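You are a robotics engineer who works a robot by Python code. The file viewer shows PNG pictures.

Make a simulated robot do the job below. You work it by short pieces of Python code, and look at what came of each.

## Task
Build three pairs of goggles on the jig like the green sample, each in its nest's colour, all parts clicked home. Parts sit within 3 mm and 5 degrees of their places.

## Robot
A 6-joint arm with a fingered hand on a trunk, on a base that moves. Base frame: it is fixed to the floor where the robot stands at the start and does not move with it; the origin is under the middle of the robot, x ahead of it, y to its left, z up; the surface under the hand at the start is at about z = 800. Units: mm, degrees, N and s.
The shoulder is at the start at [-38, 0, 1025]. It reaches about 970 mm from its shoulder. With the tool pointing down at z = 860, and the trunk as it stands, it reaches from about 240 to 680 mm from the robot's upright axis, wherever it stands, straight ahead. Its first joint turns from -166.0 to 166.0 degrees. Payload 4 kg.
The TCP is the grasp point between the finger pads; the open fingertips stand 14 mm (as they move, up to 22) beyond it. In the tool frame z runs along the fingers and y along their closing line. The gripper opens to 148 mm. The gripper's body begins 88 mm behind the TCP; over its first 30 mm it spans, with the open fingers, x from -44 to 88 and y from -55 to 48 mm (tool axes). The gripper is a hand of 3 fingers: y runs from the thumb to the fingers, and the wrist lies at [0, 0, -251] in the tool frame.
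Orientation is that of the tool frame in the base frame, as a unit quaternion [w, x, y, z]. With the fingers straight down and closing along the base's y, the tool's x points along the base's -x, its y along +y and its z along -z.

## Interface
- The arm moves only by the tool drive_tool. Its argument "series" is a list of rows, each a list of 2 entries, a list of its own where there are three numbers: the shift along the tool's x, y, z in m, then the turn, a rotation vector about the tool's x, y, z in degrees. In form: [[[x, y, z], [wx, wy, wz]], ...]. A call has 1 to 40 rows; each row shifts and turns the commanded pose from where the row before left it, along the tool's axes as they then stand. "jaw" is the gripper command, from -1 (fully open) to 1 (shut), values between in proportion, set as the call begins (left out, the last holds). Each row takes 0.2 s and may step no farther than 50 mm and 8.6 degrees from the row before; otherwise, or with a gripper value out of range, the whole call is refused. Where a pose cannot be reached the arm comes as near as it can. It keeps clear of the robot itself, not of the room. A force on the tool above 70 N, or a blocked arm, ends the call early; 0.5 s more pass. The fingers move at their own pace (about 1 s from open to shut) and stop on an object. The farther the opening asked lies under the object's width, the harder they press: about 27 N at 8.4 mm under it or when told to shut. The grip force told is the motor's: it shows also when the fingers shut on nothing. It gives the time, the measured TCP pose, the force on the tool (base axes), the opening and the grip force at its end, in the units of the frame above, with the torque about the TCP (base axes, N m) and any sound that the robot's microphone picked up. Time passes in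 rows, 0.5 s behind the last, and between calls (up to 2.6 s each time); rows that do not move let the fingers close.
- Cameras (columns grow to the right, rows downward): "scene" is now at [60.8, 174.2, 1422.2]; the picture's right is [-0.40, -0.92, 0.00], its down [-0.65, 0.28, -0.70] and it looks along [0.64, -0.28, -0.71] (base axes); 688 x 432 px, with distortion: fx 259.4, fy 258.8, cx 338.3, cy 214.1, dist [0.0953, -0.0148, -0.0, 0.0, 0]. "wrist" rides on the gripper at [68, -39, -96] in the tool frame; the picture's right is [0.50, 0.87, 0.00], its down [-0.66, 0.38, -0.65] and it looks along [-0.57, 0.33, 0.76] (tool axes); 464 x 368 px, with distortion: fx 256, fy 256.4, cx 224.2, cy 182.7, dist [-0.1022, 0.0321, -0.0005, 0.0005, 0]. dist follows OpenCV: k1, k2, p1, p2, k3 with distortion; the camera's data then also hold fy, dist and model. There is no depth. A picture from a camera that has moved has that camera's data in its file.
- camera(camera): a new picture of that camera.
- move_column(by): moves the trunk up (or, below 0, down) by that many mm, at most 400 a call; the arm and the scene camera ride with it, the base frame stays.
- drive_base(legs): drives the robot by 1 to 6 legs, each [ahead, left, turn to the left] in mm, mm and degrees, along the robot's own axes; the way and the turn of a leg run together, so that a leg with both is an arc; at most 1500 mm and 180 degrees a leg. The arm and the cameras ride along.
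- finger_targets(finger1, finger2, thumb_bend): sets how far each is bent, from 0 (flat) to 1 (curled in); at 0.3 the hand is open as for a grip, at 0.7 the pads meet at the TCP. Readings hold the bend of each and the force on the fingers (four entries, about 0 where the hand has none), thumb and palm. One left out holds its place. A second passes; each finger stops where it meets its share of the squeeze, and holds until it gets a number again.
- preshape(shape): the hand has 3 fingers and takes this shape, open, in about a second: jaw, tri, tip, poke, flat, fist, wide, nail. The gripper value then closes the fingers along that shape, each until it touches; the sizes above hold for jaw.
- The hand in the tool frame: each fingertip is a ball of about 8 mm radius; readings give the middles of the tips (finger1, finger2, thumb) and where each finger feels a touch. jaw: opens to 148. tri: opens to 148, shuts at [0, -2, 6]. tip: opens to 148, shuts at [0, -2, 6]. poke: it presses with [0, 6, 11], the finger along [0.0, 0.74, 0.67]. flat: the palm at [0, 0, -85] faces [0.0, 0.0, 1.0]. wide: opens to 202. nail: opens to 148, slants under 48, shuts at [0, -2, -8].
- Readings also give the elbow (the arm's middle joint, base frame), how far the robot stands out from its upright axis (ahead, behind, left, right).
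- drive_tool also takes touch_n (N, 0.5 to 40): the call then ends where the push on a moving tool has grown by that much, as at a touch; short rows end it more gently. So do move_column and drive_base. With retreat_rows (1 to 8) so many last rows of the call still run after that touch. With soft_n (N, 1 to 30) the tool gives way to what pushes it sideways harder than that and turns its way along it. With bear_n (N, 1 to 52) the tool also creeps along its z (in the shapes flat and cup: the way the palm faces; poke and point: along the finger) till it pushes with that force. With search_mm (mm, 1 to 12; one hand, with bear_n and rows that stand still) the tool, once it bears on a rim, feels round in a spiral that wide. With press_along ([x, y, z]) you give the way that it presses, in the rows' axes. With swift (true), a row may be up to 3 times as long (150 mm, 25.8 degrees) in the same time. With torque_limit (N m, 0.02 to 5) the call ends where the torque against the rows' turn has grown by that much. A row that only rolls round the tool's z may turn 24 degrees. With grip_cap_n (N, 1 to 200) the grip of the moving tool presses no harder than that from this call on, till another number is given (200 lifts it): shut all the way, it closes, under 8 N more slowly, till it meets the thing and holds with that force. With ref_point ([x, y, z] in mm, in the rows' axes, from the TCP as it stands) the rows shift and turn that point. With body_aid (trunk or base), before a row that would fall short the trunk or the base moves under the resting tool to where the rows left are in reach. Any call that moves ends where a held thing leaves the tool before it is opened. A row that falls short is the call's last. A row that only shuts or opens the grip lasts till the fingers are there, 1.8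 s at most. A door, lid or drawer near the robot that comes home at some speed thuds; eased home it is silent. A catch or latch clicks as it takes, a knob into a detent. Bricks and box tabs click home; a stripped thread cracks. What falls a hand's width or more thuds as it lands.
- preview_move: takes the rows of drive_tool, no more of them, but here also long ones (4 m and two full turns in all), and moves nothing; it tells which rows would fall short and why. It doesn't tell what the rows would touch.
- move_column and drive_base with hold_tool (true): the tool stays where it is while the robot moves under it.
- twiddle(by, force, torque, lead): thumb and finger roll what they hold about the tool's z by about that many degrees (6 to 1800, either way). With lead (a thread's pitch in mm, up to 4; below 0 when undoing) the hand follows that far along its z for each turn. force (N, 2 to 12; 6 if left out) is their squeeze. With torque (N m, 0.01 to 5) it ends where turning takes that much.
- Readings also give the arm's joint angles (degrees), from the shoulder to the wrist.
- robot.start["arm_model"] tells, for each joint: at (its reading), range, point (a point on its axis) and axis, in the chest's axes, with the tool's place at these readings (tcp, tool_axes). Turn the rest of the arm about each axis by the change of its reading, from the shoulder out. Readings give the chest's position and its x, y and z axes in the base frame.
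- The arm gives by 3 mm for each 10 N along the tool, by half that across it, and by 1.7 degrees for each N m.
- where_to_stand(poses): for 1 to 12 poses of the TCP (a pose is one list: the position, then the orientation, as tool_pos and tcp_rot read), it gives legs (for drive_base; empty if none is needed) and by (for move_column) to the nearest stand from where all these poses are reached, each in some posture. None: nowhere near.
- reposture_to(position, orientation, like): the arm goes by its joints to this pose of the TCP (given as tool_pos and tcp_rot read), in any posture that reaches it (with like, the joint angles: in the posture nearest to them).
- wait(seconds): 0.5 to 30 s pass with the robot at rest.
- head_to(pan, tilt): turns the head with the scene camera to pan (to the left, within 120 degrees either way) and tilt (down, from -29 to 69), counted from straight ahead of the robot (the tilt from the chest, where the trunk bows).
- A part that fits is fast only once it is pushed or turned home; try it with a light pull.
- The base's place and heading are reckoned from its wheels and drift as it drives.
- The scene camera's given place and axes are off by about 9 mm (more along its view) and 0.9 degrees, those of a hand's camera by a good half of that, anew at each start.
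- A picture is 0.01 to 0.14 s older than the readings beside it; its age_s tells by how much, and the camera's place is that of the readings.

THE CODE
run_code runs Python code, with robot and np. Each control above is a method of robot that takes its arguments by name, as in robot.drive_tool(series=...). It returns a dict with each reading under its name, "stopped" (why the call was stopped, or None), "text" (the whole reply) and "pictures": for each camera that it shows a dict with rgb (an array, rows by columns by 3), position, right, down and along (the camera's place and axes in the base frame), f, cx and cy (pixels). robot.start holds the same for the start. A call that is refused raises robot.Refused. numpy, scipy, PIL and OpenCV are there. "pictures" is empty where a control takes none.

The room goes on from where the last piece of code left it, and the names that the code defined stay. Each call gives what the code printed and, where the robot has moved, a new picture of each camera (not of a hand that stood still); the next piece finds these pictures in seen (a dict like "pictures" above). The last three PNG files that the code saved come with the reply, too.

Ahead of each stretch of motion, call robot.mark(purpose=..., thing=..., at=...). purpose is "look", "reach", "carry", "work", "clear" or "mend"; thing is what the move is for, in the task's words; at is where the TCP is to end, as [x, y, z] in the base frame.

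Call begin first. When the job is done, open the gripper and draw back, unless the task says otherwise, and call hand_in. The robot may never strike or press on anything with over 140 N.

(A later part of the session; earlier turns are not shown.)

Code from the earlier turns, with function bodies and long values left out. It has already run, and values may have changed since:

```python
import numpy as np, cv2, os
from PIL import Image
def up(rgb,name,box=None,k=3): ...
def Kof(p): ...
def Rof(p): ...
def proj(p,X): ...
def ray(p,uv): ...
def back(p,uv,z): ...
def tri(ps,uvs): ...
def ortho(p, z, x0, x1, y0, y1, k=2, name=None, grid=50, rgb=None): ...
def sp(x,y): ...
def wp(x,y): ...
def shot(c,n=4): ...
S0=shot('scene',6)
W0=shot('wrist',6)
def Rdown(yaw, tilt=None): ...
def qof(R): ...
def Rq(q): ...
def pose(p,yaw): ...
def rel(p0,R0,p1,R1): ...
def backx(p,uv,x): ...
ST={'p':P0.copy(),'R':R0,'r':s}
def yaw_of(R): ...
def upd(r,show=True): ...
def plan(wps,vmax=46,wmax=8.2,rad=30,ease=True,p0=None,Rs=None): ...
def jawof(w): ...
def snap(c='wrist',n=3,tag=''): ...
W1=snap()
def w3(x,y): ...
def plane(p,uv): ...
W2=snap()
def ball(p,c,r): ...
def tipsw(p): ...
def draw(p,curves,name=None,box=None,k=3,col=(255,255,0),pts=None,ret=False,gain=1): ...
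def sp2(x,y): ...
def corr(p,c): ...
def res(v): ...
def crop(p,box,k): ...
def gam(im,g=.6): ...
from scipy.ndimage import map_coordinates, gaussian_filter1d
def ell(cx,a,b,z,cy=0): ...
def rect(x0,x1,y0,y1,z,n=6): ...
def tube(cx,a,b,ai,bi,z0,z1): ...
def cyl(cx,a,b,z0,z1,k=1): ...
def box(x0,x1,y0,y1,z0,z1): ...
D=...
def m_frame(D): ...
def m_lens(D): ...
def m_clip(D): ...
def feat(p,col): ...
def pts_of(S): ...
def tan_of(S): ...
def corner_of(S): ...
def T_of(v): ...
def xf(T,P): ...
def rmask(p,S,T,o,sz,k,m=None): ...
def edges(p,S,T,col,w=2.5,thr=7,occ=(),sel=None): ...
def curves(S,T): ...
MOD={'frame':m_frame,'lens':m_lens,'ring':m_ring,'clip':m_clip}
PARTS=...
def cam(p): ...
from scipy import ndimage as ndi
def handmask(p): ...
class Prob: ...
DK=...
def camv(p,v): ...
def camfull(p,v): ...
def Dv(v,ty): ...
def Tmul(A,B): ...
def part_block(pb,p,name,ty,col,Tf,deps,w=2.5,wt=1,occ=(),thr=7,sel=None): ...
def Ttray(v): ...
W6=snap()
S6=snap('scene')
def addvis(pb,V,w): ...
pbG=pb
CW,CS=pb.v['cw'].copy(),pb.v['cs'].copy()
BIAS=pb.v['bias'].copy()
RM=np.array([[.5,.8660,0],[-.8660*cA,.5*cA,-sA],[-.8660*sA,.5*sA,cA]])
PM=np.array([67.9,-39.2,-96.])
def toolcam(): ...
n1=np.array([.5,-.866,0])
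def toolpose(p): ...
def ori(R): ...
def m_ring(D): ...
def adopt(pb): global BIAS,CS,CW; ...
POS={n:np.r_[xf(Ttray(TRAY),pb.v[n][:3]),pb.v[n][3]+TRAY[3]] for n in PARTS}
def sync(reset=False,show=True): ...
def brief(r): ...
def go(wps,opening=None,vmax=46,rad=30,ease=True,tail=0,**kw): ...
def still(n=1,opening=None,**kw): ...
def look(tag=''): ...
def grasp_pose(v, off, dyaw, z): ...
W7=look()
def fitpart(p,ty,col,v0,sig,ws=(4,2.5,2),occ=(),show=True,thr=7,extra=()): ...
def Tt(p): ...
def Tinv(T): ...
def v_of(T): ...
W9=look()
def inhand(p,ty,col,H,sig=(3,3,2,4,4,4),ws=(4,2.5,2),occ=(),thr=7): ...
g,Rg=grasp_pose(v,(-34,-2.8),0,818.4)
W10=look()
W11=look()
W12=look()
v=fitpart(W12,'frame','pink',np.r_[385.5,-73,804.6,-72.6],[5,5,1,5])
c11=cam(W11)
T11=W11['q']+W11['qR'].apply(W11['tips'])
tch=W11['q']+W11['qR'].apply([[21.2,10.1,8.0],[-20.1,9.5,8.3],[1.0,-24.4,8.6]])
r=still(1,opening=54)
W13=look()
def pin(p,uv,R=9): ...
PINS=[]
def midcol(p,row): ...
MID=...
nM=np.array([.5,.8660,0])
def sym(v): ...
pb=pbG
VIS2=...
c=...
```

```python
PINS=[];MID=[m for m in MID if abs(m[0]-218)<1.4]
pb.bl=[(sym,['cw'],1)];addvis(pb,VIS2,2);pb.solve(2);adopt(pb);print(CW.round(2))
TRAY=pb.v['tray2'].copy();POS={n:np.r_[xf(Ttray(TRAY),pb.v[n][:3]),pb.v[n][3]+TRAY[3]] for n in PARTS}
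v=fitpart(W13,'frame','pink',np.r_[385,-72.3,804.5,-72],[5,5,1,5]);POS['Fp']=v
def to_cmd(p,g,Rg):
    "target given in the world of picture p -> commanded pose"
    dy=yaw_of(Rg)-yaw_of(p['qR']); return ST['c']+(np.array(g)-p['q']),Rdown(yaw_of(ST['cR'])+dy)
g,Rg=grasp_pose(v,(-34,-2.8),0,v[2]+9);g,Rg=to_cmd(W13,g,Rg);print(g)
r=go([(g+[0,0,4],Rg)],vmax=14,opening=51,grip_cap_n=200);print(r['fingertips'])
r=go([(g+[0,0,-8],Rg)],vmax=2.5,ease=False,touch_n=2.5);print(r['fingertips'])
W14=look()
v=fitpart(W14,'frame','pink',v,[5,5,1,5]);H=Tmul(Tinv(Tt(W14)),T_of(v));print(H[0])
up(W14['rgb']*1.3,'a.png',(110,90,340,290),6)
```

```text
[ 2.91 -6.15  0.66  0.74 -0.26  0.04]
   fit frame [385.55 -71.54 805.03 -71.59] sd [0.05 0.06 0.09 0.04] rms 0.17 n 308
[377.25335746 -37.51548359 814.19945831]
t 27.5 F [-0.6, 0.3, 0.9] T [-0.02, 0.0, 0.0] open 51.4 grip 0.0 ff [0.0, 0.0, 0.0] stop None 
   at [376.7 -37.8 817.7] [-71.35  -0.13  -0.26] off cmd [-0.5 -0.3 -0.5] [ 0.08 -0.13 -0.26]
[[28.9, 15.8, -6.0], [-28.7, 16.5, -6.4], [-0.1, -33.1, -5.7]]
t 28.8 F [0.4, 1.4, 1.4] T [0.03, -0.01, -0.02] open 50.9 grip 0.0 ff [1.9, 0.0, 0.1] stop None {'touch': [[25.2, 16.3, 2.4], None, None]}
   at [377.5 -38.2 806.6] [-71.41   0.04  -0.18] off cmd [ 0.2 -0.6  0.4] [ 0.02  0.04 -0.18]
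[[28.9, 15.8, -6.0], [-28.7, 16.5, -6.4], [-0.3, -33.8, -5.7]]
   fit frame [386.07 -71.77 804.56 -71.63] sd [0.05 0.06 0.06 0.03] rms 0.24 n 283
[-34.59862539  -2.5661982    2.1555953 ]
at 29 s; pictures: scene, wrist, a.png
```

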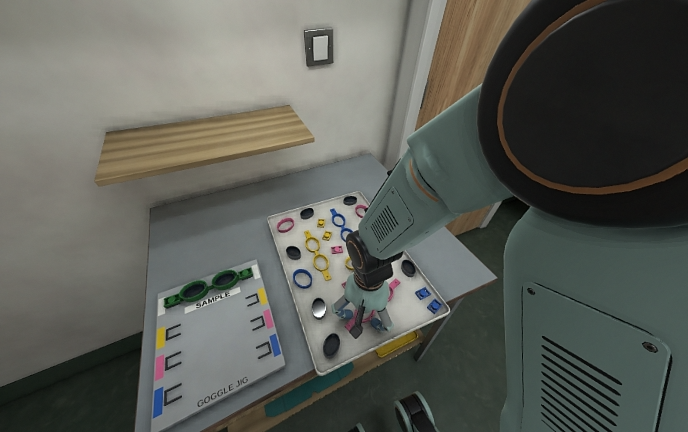

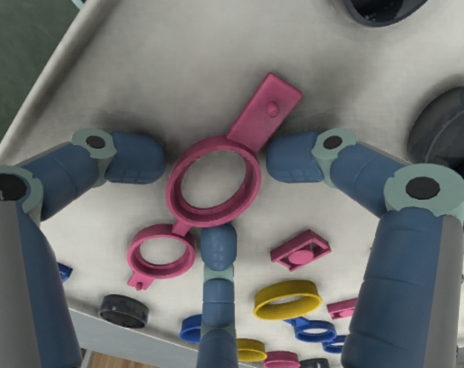

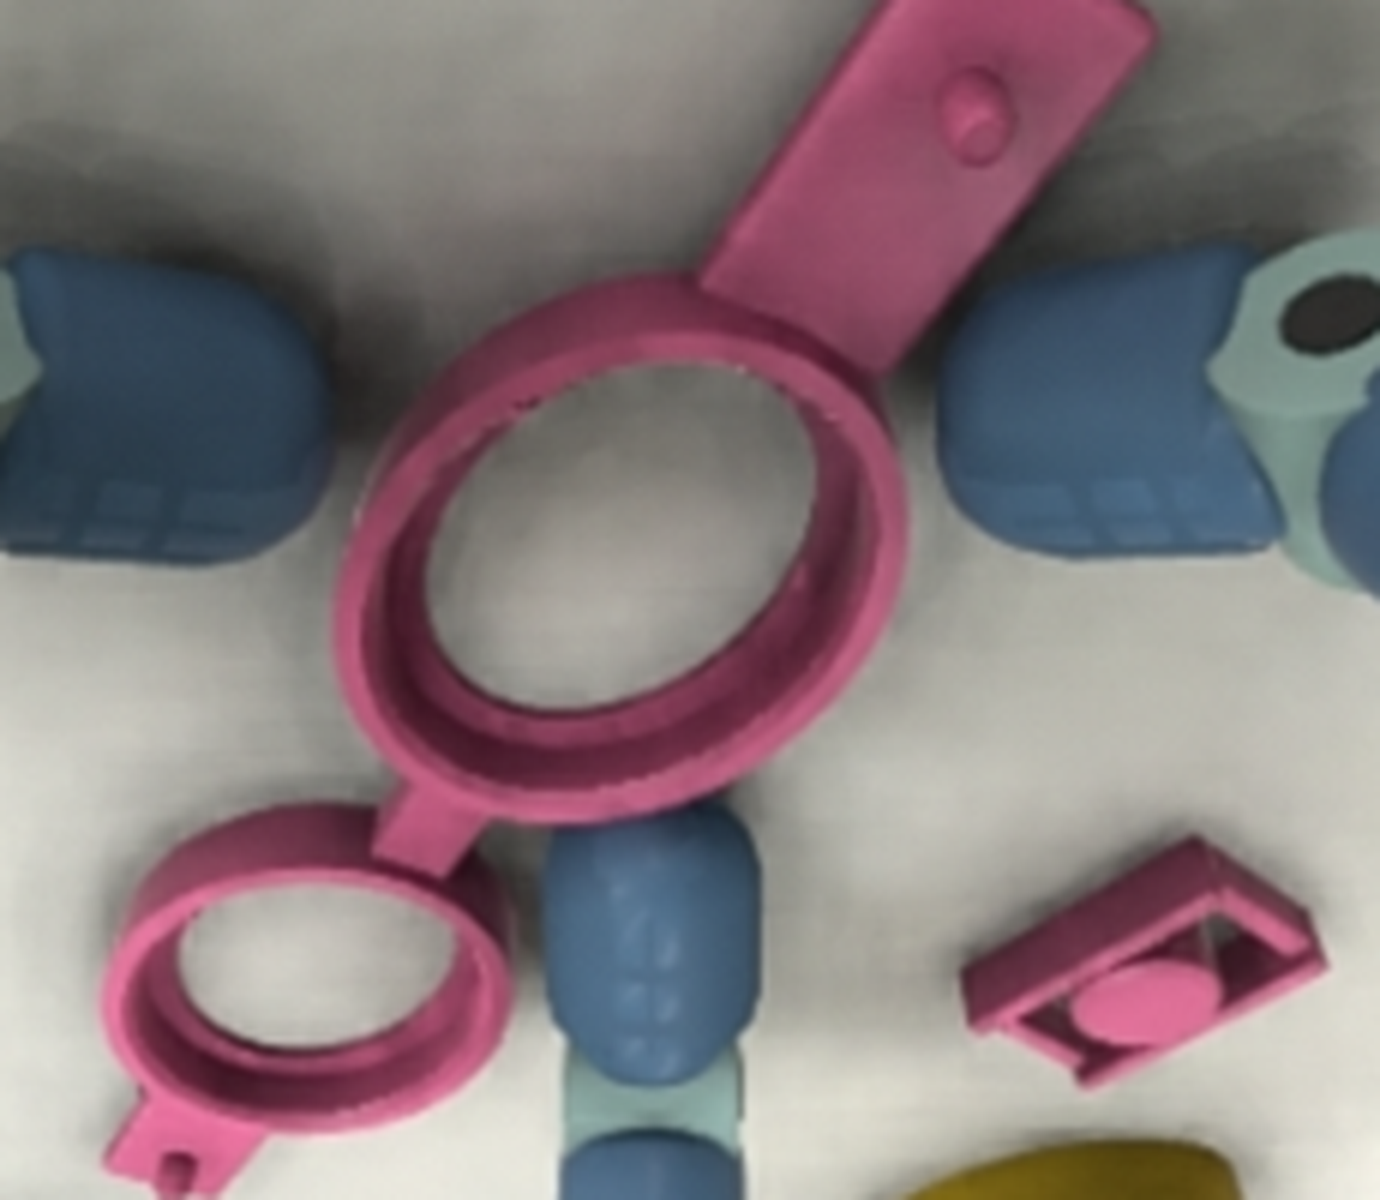

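```python
r=still(2,bear_n=3);print(r['fingertips'])
r=still(1,opening=0,grip_cap_n=5,bear_n=3);print(r['fingertips'],r['bend'])
W15=look();H,v=inhand(W15,'frame','pink',H)
robot.mark(purpose='carry',thing='pink frame',at=[450,306,820])
r=go([(ST['c']+[0,0,24],Rg)],vmax=8);print(r['fingertips'],r['bend'])
W16=look();H,v=inhand(W16,'frame','pink',H)
Image.fromarray(np.hstack([crop(W15,(120,70,320,290),4),crop(W16,(120,70,320,290),4)])).save('a.png')
```

```text
t 29.4 F [-0.1, 0.7, 2.9] T [-0.03, -0.04, -0.01] open 51.1 grip 0.1 ff [1.3, 0.9, 0.1] stop None {'mean force': [0.04, 0.61, 1.68], 'touch': [[25.6, 14.9, 3.0], [-25.9, 15.2, 1.1], None]}
   at [377.3 -38.3 806.3] [-71.43   0.08  -0.14] off cmd [0. 0. 0.] [0. 0. 0.]
[[29.4, 16.6, -6.5], [-28.7, 16.5, -6.4], [-0.3, -33.8, -5.7]]
t 31.2 F [0.1, -0.1, 2.9] T [-0.02, 0.02, 0.02] open 45.0 grip 4.9 ff [3.3, 3.6, 4.4] stop None {'touch': [[20.5, 9.2, -6.6], [-21.0, 8.9, -7.5], [0.4, -25.3, -8.2]]}
   at [376.5 -37.2 803.7] [-71.41  -0.    -0.26] off cmd [0. 0. 0.] [0. 0. 0.]
[[24.5, 14.1, -8.9], [-24.2, 13.8, -8.6], [0.3, -30.9, -8.3]] [0.64, 0.64, 0.51]
   fit frame [383.23 -69.59 804.5  -70.17   0.29  -0.01] sd [0.06 0.07 0.09 0.04 0.2  0.06] rms 0.19 n 272
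   in hand [-32.85  -3.96  -0.61] angles [1.23 0.38 0.24]
t 32.5 F [0.3, -0.2, -0.7] T [-0.03, -0.02, 0.02] open 44.2 grip 4.8 ff [2.5, 2.9, 4.6] stop None {'touch': [[19.9, 8.3, -6.3], [-21.3, 7.6, -7.3], [0.3, -24.6, -7.9]]}
   at [376.8 -36.5 826.8] [-71.33   0.07   0.33] off cmd [ 0.3  0.7 -1. ] [0.1  0.07 0.33]
[[24.3, 13.3, -9.1], [-24.0, 13.2, -8.2], [-0.2, -31.3, -8.7]] [0.64, 0.64, 0.5]
   fit frame [382.66 -68.98 826.06 -70.33  -1.79   1.32] sd [0.06 0.07 0.09 0.04 0.2  0.06] rms 0.32 n 270
   in hand [-32.63  -4.84   0.53] angles [ 0.98 -1.97  1.03]
at 33 s; pictures: scene, wrist, a.png
```

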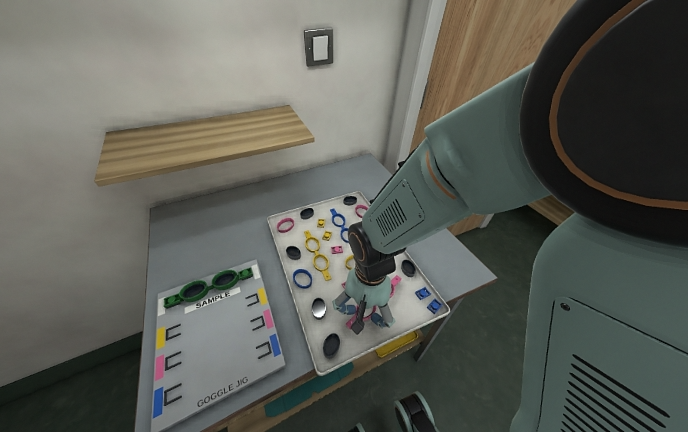

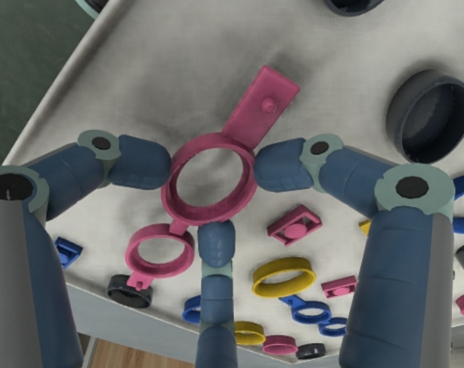

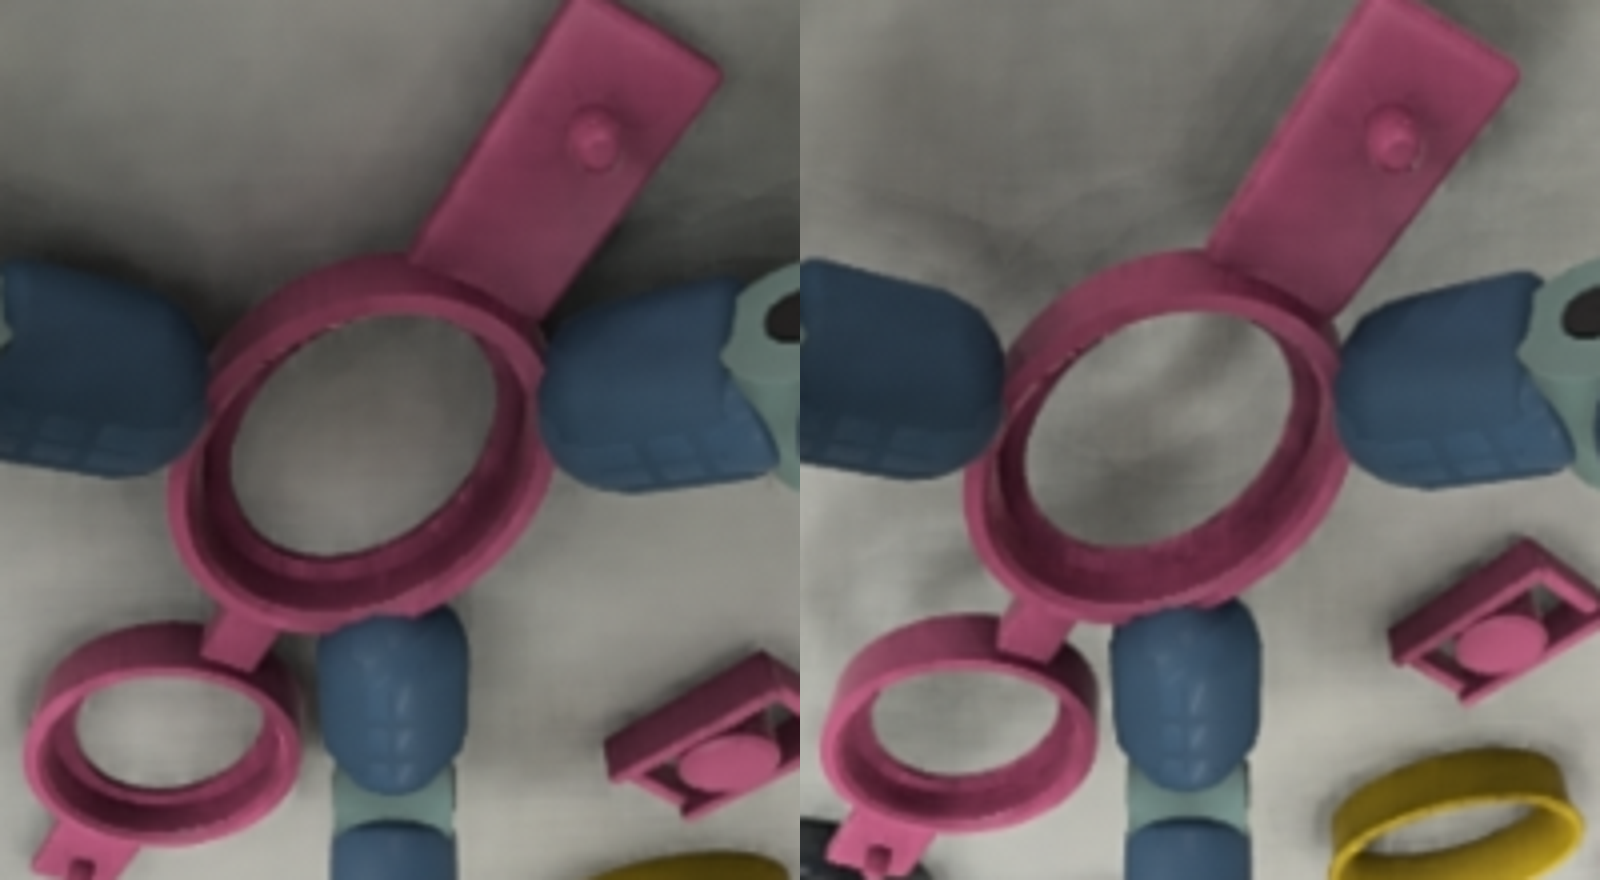

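```python
D.update(jp=60.,px0=97.,px1=111.,py=22.,kx=91.,ky=8.5,kt=3.,kx0=64.,kh=3.)
NEST={'blue':-1,'pink':0,'yellow':1}
def m_patch(D): return [box(sg*D['px0'],sg*D['px1'],-D['py'],D['py'],0,.3) for sg in(-1,1)]
def m_brk(D):
    S=[]
    for sg in(-1,1):
        S.append(box(sg*D['kx'],sg*(D['kx']+D['kt']),-D['ky']-D['kt'],D['ky']+D['kt'],0,D['kh']))
        for t in(-1,1): S.append(box(sg*D['kx0'],sg*(D['kx']+D['kt']),t*D['ky'],t*(D['ky']+D['kt']),0,D['kh']))
    return S
MOD.update(patch=m_patch,brk=m_brk);DK.update(patch=['px0','px1','py'],brk=['kx','ky','kt','kx0','kh'])
def Tnest(j,k,pitch=None): return Tmul(T_of(j),(np.array([0,k*(D['jp'] if pitch is None else pitch),0.]),np.eye(3)))
def addjig(pb,V,w):
    for p,cols,brks in V:
        for c in cols: part_block(pb,p,c,'patch',c,lambda v,c=c:Tnest(v['jig'],NEST[c],v['jp'][0] if 'jp' in v else None),['jig','jp'],w=w,wt=1 if p['cam']=='wrist' else .4,occ=p.get('occ',()))
        for c in brks: part_block(pb,p,c,'brk','dark',lambda v,c=c:Tnest(v['jig'],NEST[c],v['jp'][0] if 'jp' in v else None),['jig','jp'],w=w,wt=1,occ=p.get('occ',()))
pb=pbG;pb.add('jig',[446,273,813,-89.2],[5,5,4,2]);pb.add('jp',[60.],2)
for ty in('patch','brk'): pb.add('d'+ty,[D[k] for k in DK[ty]],1.5)
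ALLC=['blue','pink','yellow'];VJ=[(W0,ALLC,[]),(W1,['blue','pink'],['blue','pink']),(S0,ALLC,[]),(S6,ALLC,[])]
for w,c in((3,1),(2,.5),(2,.5)):
    pb.bl=[(sym,['cw'],1)];addvis(pb,VIS2,2);addjig(pb,VJ,w);pb.solve(1 if w==3 else 2,c=c);print(pb.rms,pb.n)
for k in('cw','cs','jig','jp','dpatch','dbrk'): print(k,pb.v[k].round(2),pb.sd[k].round(2))
adopt(pb);JIG=pb.v['jig'].copy();D['jp']=pb.v['jp'][0]
def jigcurves(j=None): return [c for k in(-1,0,1) for m in(m_patch,m_brk) for c in curves(m(D),Tnest(JIG if j is None else j,k))]
draw(camfull(S6,pb.v),jigcurves(),'a.png',box=(145,250,300,432),k=7,col=(0,255,0))
```

```text
0.2444196008011819 11756
0.2277749640200802 11798
0.22520282650376164 11789
cw [ 2.93 -6.09  0.79  0.75 -0.26  0.03] [0.33 0.62 0.52 0.04 0.09 0.1 ]
cs [-2.57  7.65 13.22  0.07 -0.24  0.11] [1.16 1.06 0.98 0.06 0.1  0.1 ]
jig [444.65 274.72 812.28 -88.65] [1.1  0.66 0.66 0.13]
jp [59.73] [0.15]
dpatch [ 98.13 111.4   21.51] [0.22 0.24 0.08]
dbrk [91.24  8.47  3.74 68.08  3.49] [0.29 0.15 0.24 0.31 0.51]
at 33 s; pictures: a.png
```

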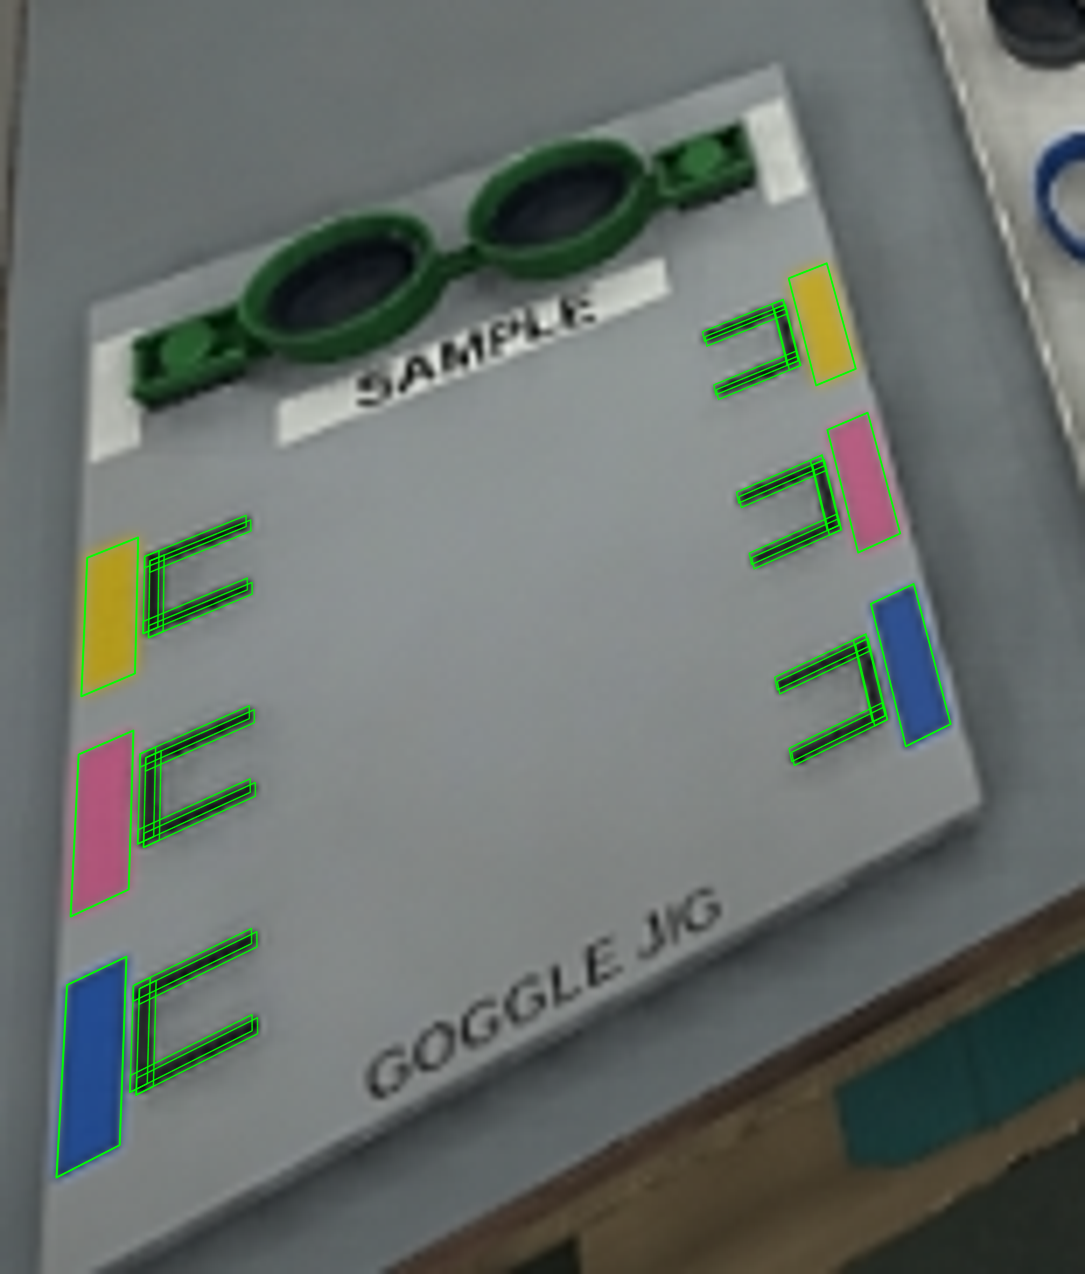

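```python
def tool_for(T,H,dz=0):
    "upright tool pose that puts the held part (H in the tool) at T, dz above"
    yh=v_of((H[0],Rdown(0).as_matrix()@H[1]))[3]; R=Rdown(v_of(T)[3]-yh); return T[0]+[0,0,dz]-R.apply(H[0]),R
g,Rg=tool_for(Tnest(JIG,0),H,20);print(g,yaw_of(Rg))
r=go([([385,0,858],Rdown(-74)),([440,275,858],Rg),(g,Rg)],vmax=40,rad=35)
W17=look();S17=snap('scene');H,v=inhand(W17,'frame','pink',H)
W17['occ']=[(m_frame(D),T_of(v))]
draw(cam(W17),jigcurves()+curves(m_frame(D),T_of(v)),'a.png',col=(0,255,0))
```

```text
[449.27774382 307.38392752 832.80770617] -89.6243890237018
t 35.2 F [-0.6, -0.1, 0.5] T [0.01, 0.01, 0.0] open 44.2 grip 5.1 ff [2.3, 2.8, 4.5] stop None {'touch': [[20.0, 7.7, -7.0], [-20.9, 7.5, -7.0], [0.2, -24.8, -8.0]]}
   at [448.8 307.  832.6] [-89.58  -0.07   0.18] off cmd [-0.5 -0.4 -0.2] [ 0.04 -0.07  0.18]
   fit frame [444.16 274.28 831.93 -88.64  -2.78   1.28] sd [0.04 0.09 0.09 0.04 0.21 0.07] rms 0.42 n 266
   in hand [-32.67  -4.87   0.62] angles [ 0.9  -2.72  1.1 ]
at 35 s; pictures: scene, wrist, a.png
```

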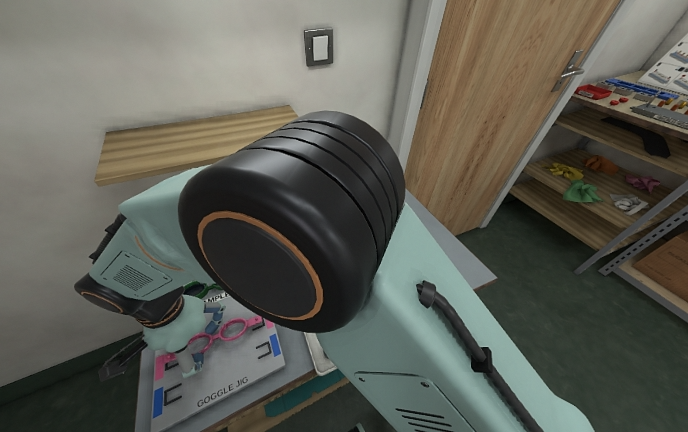

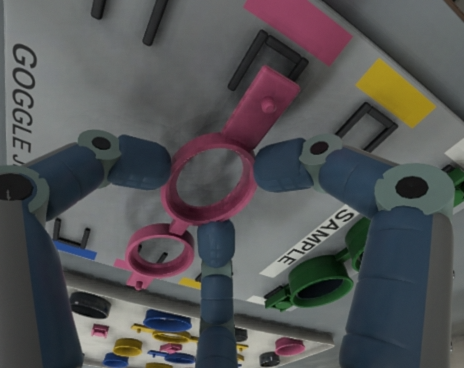

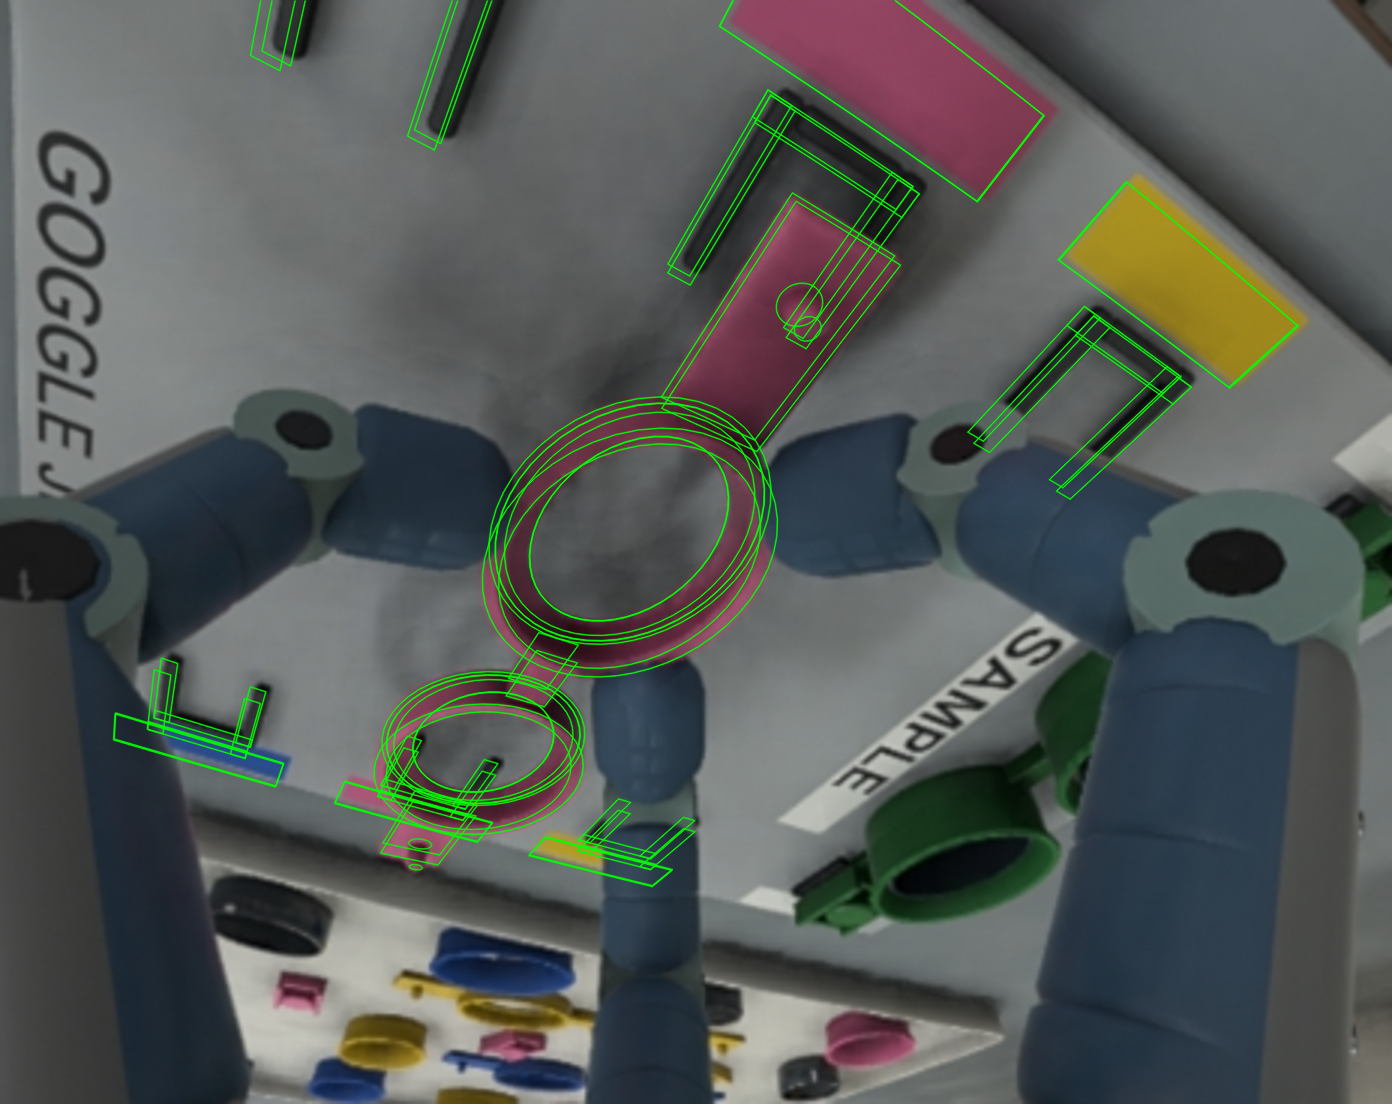

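```python
def fitjig(p,j0=None,dims=False,ws=(6,4,2.5,2),cols=ALLC,brks=ALLC,tilt=False,zs=2):
    pb=Prob();pb.add('cw',CW,1e-6);pb.add('bias',BIAS,1e-6);j0=JIG if j0 is None else j0
    pb.add('jig',np.r_[j0[:4],0,0],[4,4,zs,1,.3 if tilt else .08,.3 if tilt else .08])
    if dims:
        pb.add('jp',[D['jp']],.2)
        for ty in('patch','brk'): pb.add('d'+ty,[D[k] for k in DK[ty]],.3 if ty=='patch' else 1)
    for w in ws:
        pb.bl=[];addjig(pb,[(p,cols,brks)],w);pb.solve(2,c=max(.5,w/3.5))
    print('   jig',pb.v['jig'].round(2),'sd',pb.sd['jig'].round(2),'rms %.2f n %d'%(pb.rms,pb.n))
    if dims: print(pb.v['jp'],pb.v['dpatch'],pb.v['dbrk']);fitjig.pb=pb
    return pb.v['jig'].copy()
j=fitjig(W17,dims=True,tilt=True)
D.update(zip(DK['brk'],fitjig.pb.v['dbrk']));D.update(zip(DK['patch'],fitjig.pb.v['dpatch']));D['jp']=fitjig.pb.v['jp'][0]
j=fitjig(W17,j)
def showfit(p,ty,col,T,name,box,k=6,occ=(),extra=()):
    c=cam(p);feat(p,col);c=cam(p);S=MOD[ty](D);idx,uv,n=edges(c,S,T,col,w=2,occ=occ)
    im=draw(c,list(extra),None,box,k,ret=True,gain=1.4,col=(0,255,0));P=proj(c,xf(T,pts_of(S)[idx]))
    for a,b in zip(P,uv):
        a=(a-box[:2]+.5)*k-.5;b=(b-box[:2]+.5)*k-.5
        cv2.circle(im,tuple(int(round(x)) for x in a),2,(0,255,255),-1);cv2.circle(im,tuple(int(round(x)) for x in b),1,(255,255,0),-1)
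    Image.fromarray(im).save(name)
showfit(W17,'frame','pink',T_of(v),'a.png',(100,0,340,300),5,extra=jigcurves(j))
Image.fromarray(gam(crop(W17,(250,200,380,320),10),.7)).save('b.png')
```

```text
jig [445.86 276.14 811.34 -88.71   0.1    0.15] sd [0.08 0.18 0.2  0.02 0.06 0.05] rms 0.25 n 274
[59.68186993] [ 97.78982272 111.70819157  21.72991041] [91.21709538  8.37055158  3.90721347 68.01325463  2.52870024]
   jig [445.87 276.14 811.33 -88.72   0.07   0.13] sd [0.03 0.03 0.05 0.02 0.05 0.03] rms 0.26 n 274
at 35 s; pictures: a.png, b.png
```

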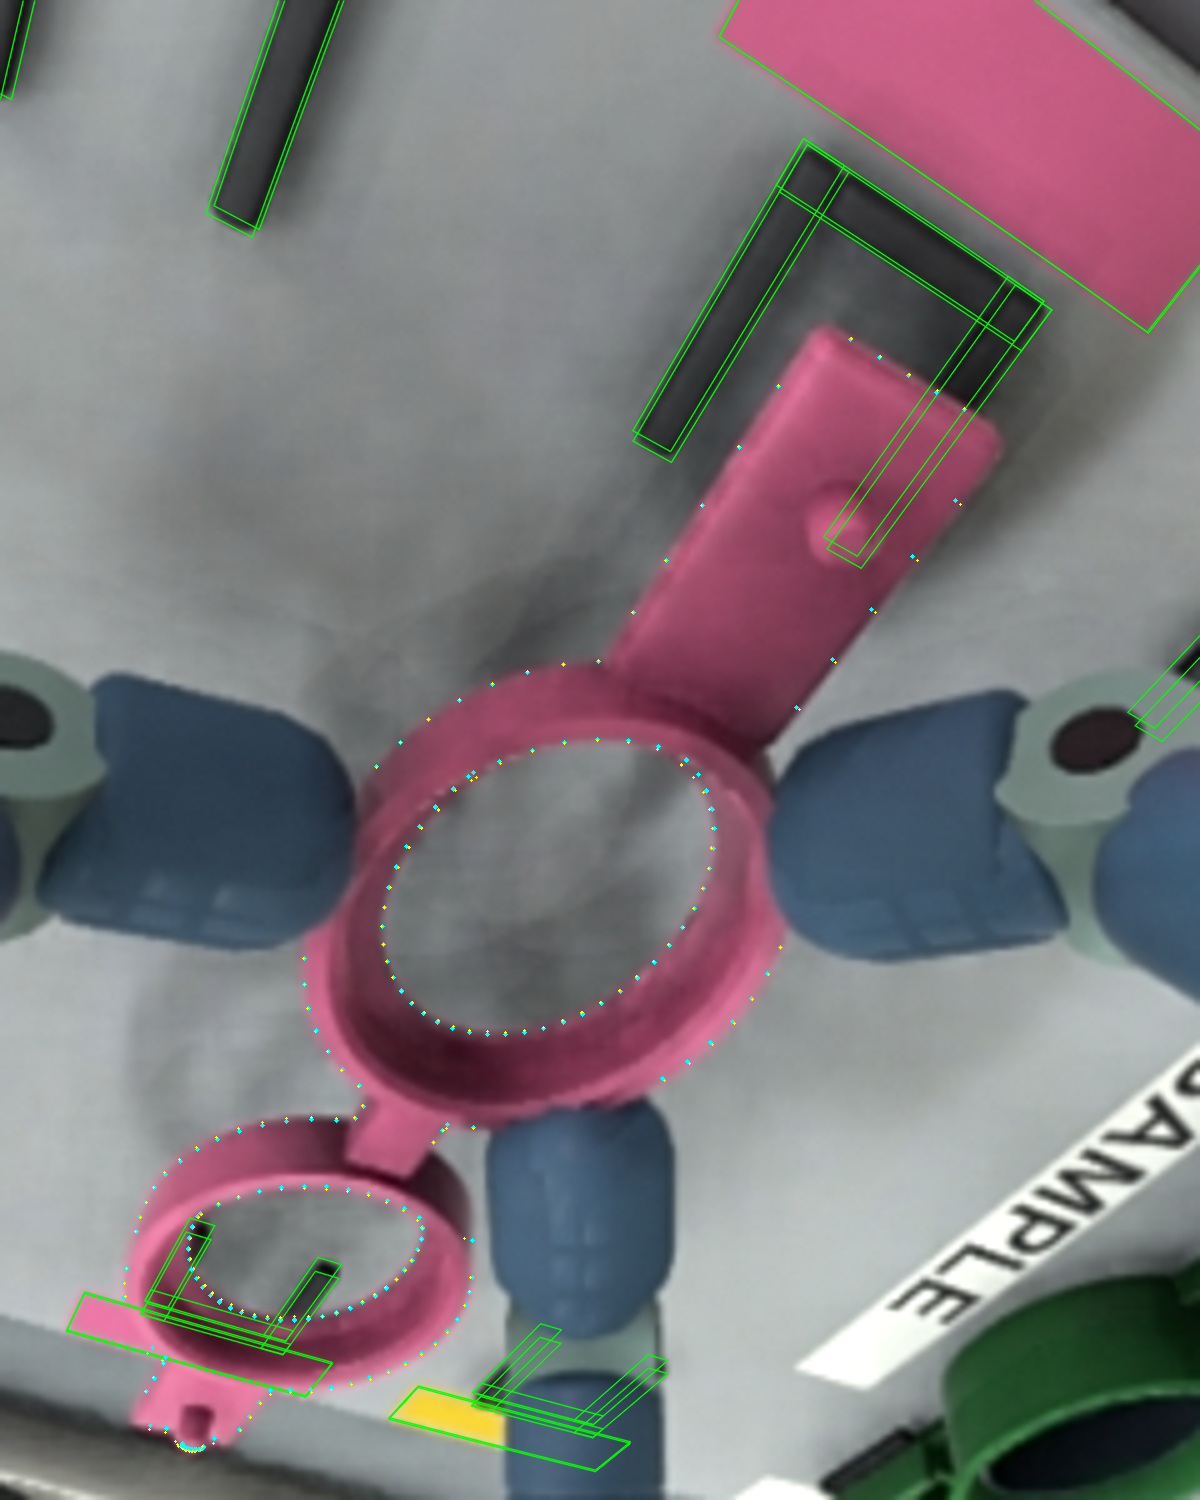

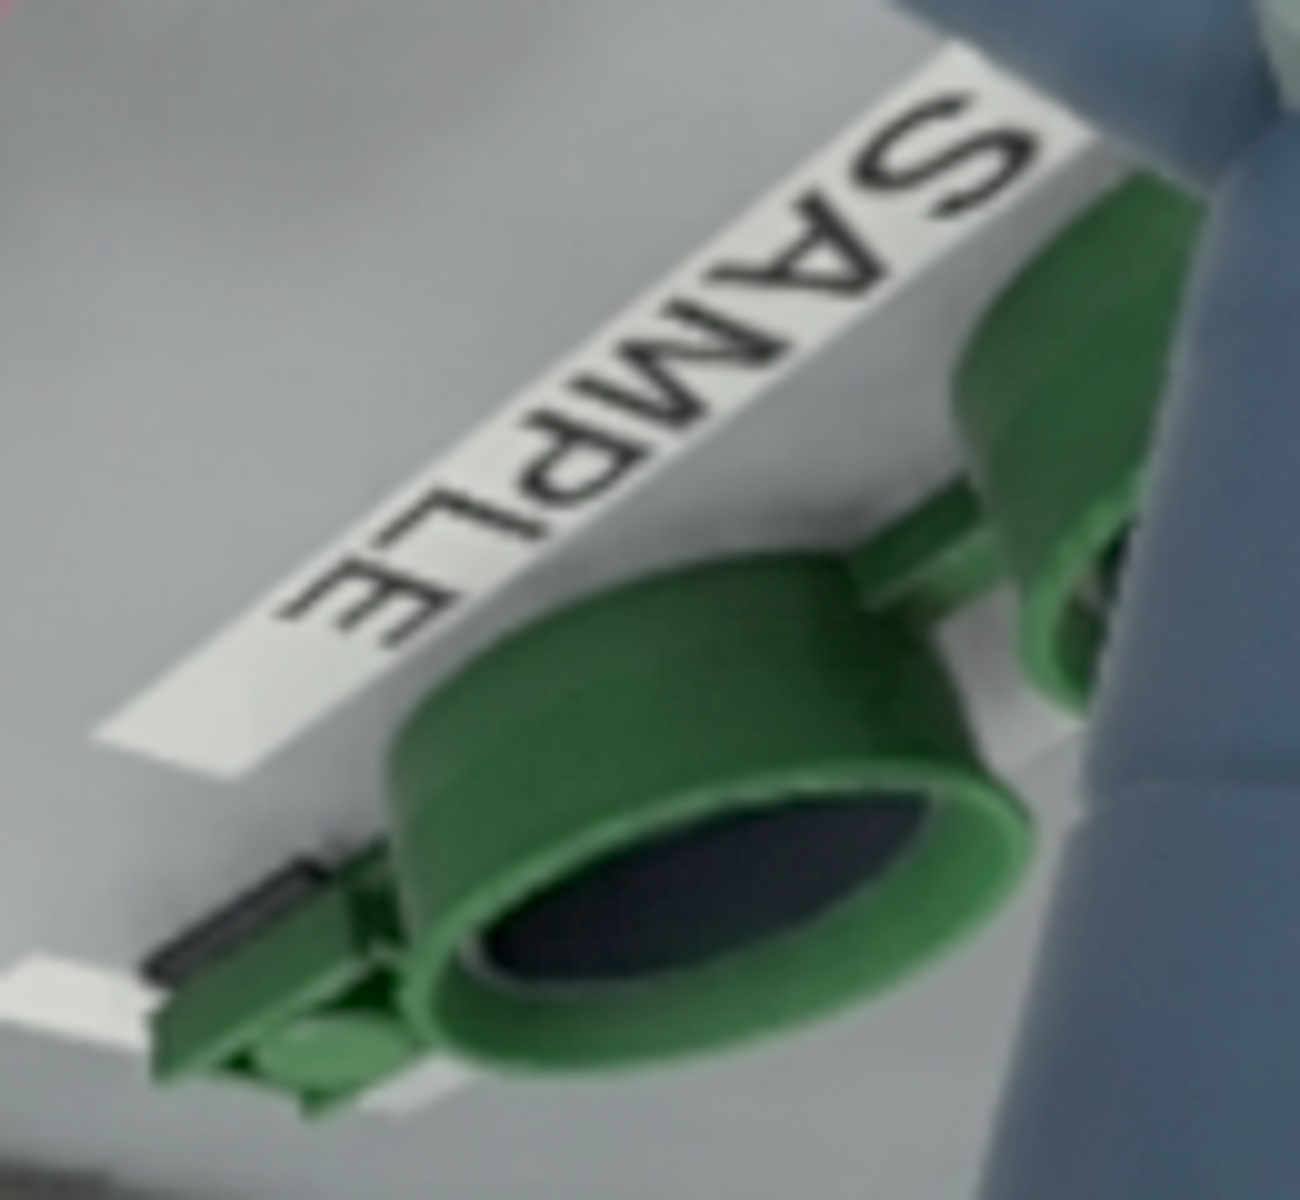

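```python
def m_frame(D):
    S=[]
    for sg in(-1,1):
        S.append(tube(sg*D['fc'],D['fa'],D['fb'],D['fa']-D['fw'],D['fb']-D['fw'],0,D['fh']))
        S.append(tube(sg*D['fc'],D['fa']-1,D['fb']-1,D['fa']-D['fl'],D['fb']-D['fl'],0,D['flh']))
        S.append(box(sg*(D['fc']+D['fa']-2),sg*D['tl'],-D['tw'],D['tw'],0,D['th']))
    g=D['fc']-D['fa']+1; S.append(box(-g,g,-D['bw'],D['bw'],0.5,D['bh'])); return S
MOD['frame']=m_frame
def part_block(pb,p,name,ty,col,Tf,deps,w=2.5,wt=1,occ=(),thr=7,sel=None):
    feat(p,col);c=camfull(p,pb.v);S=MOD[ty](Dv(pb.v,ty));T=Tf(pb.v)
    idx,uv,n=edges(c,S,T,col,w=w,occ=occ,thr=thr,sel=sel)
    if len(idx)<4: return 0
    P=pts_of(S)[idx];sp_=np.linalg.norm(proj(c,xf(T,P+.5*tan_of(S)[idx]))-proj(c,xf(T,P)),axis=1)
    ww=np.clip(sp_/3.5,.1,2.5)*wt
    if 'd'+ty in pb.v: PF=lambda v:pts_of(MOD[ty](Dv(v,ty)))[idx]
    else: PF=lambda v:P
    def f(v): return ((proj(camv(p,v),xf(Tf(v),PF(v)))-uv)*n).sum(1)+v['bias'][int(p['cam']=='wrist')*2+int(col=='dark')]
    pb.bl.append((f,[k for k in list(deps)+['cw' if p['cam']=='wrist' else 'cs','p%d'%p['id'],'d'+ty,'bias'] if k in pb.v],ww)); return len(idx)
H16,v16=inhand(W16,'frame','pink',H,ws=(5,4,2.5,2))
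oc=[(m_patch(D),Tnest(j,0))]
H17,v=inhand(W17,'frame','pink',H16,ws=(5,4,2.5,2),occ=oc)
showfit(W17,'frame','pink',T_of(v),'a.png',(105,200,225,300),11,occ=oc)
showfit(W16,'frame','pink',T_of(v16),'b.png',(105,200,225,300),11)
```

```text
fit frame [382.68 -68.92 826.15 -70.28  -1.81   1.52] sd [0.05 0.06 0.07 0.04 0.18 0.07] rms 0.27 n 246
   in hand [-32.58  -4.81   0.44] angles [ 1.02 -1.99  1.23]
   fit frame [444.13 274.47 832.04 -88.54  -2.8    1.61] sd [0.04 0.07 0.07 0.04 0.19 0.07] rms 0.35 n 234
   in hand [-32.49  -4.9    0.51] angles [ 1.   -2.74  1.43]
at 35 s; pictures: a.png, b.png
```

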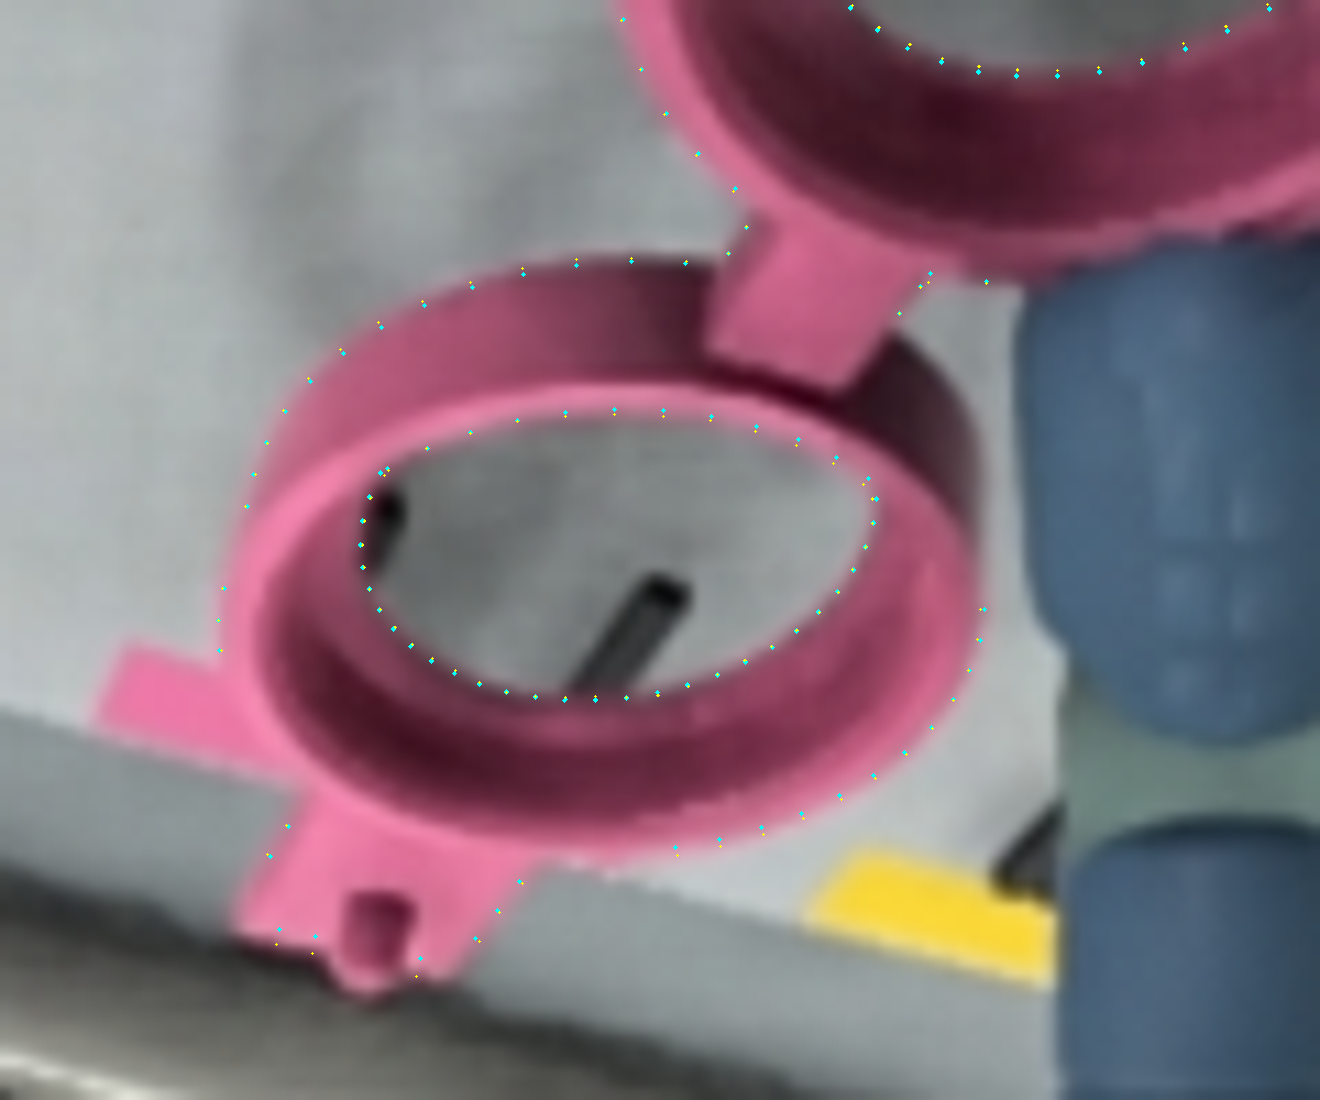

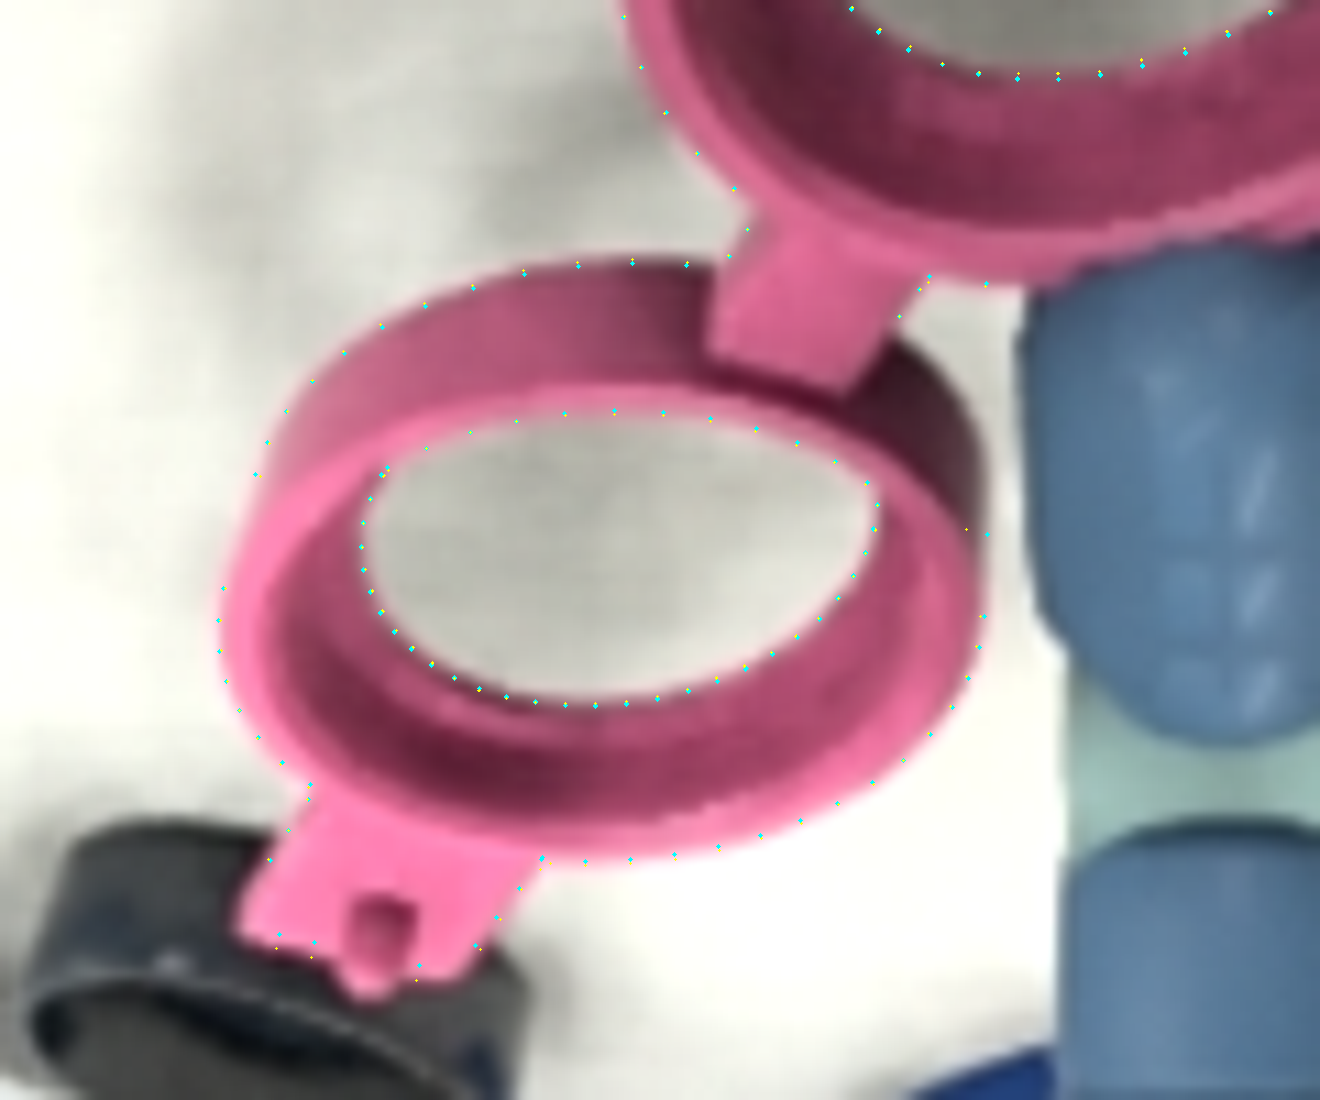

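```python
H=H17;JIG=j[:4].copy()
g,Rg=to_cmd(W17,*tool_for(Tnest(j,0),H,6.5));print(g,yaw_of(Rg))
r=go([(g,Rg)],vmax=10)
def relerr(v,T):
    e=v_of(Tmul(Tinv(T),T_of(v)));print('   part in its place: along %.2f across %.2f up %.2f yaw %.2f tilt %.1f %.1f'%tuple(e));return e
W18=look();H,v=inhand(W18,'frame','pink',H,occ=[(m_patch(D),Tnest(j,0))]);W18['occ']=[(m_frame(D),T_of(v))];j=fitjig(W18,j,ws=(4,2.5,2));relerr(v,Tnest(j,0))
draw(cam(W18),jigcurves(j),'a.png',col=(0,255,0),gain=1.3)
```

```text
[451.10302547 309.05161618 818.50486924] -89.76700561704274
t 36.2 F [-0.5, -0.6, -1.1] T [-0.01, 0.0, 0.0] open 43.9 grip 4.8 ff [2.2, 3.1, 4.8] stop None {'touch': [[21.7, 7.7, -5.9], [-20.6, 8.0, -5.8], [-0.1, -24.6, -7.5]]}
   at [450.6 309.5 819. ] [-89.97  -0.05   0.37] off cmd [-0.5  0.5  0.5] [-0.2  -0.05  0.37]
   fit frame [445.95 277.16 819.13 -88.31  -3.52   0.13] sd [0.04 0.07 0.07 0.04 0.2  0.07] rms 0.39 n 239
   in hand [-32.39  -4.71  -0.31] angles [ 1.66 -3.47 -0.25]
   jig [445.6  276.15 812.14 -88.63   0.07   0.24] sd [0.03 0.02 0.04 0.02 0.04 0.02] rms 0.26 n 264
   part in its place: along -1.03 across 0.39 up 6.99 yaw 0.32 tilt -3.6 -0.1
at 36 s; pictures: scene, wrist, a.png
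```

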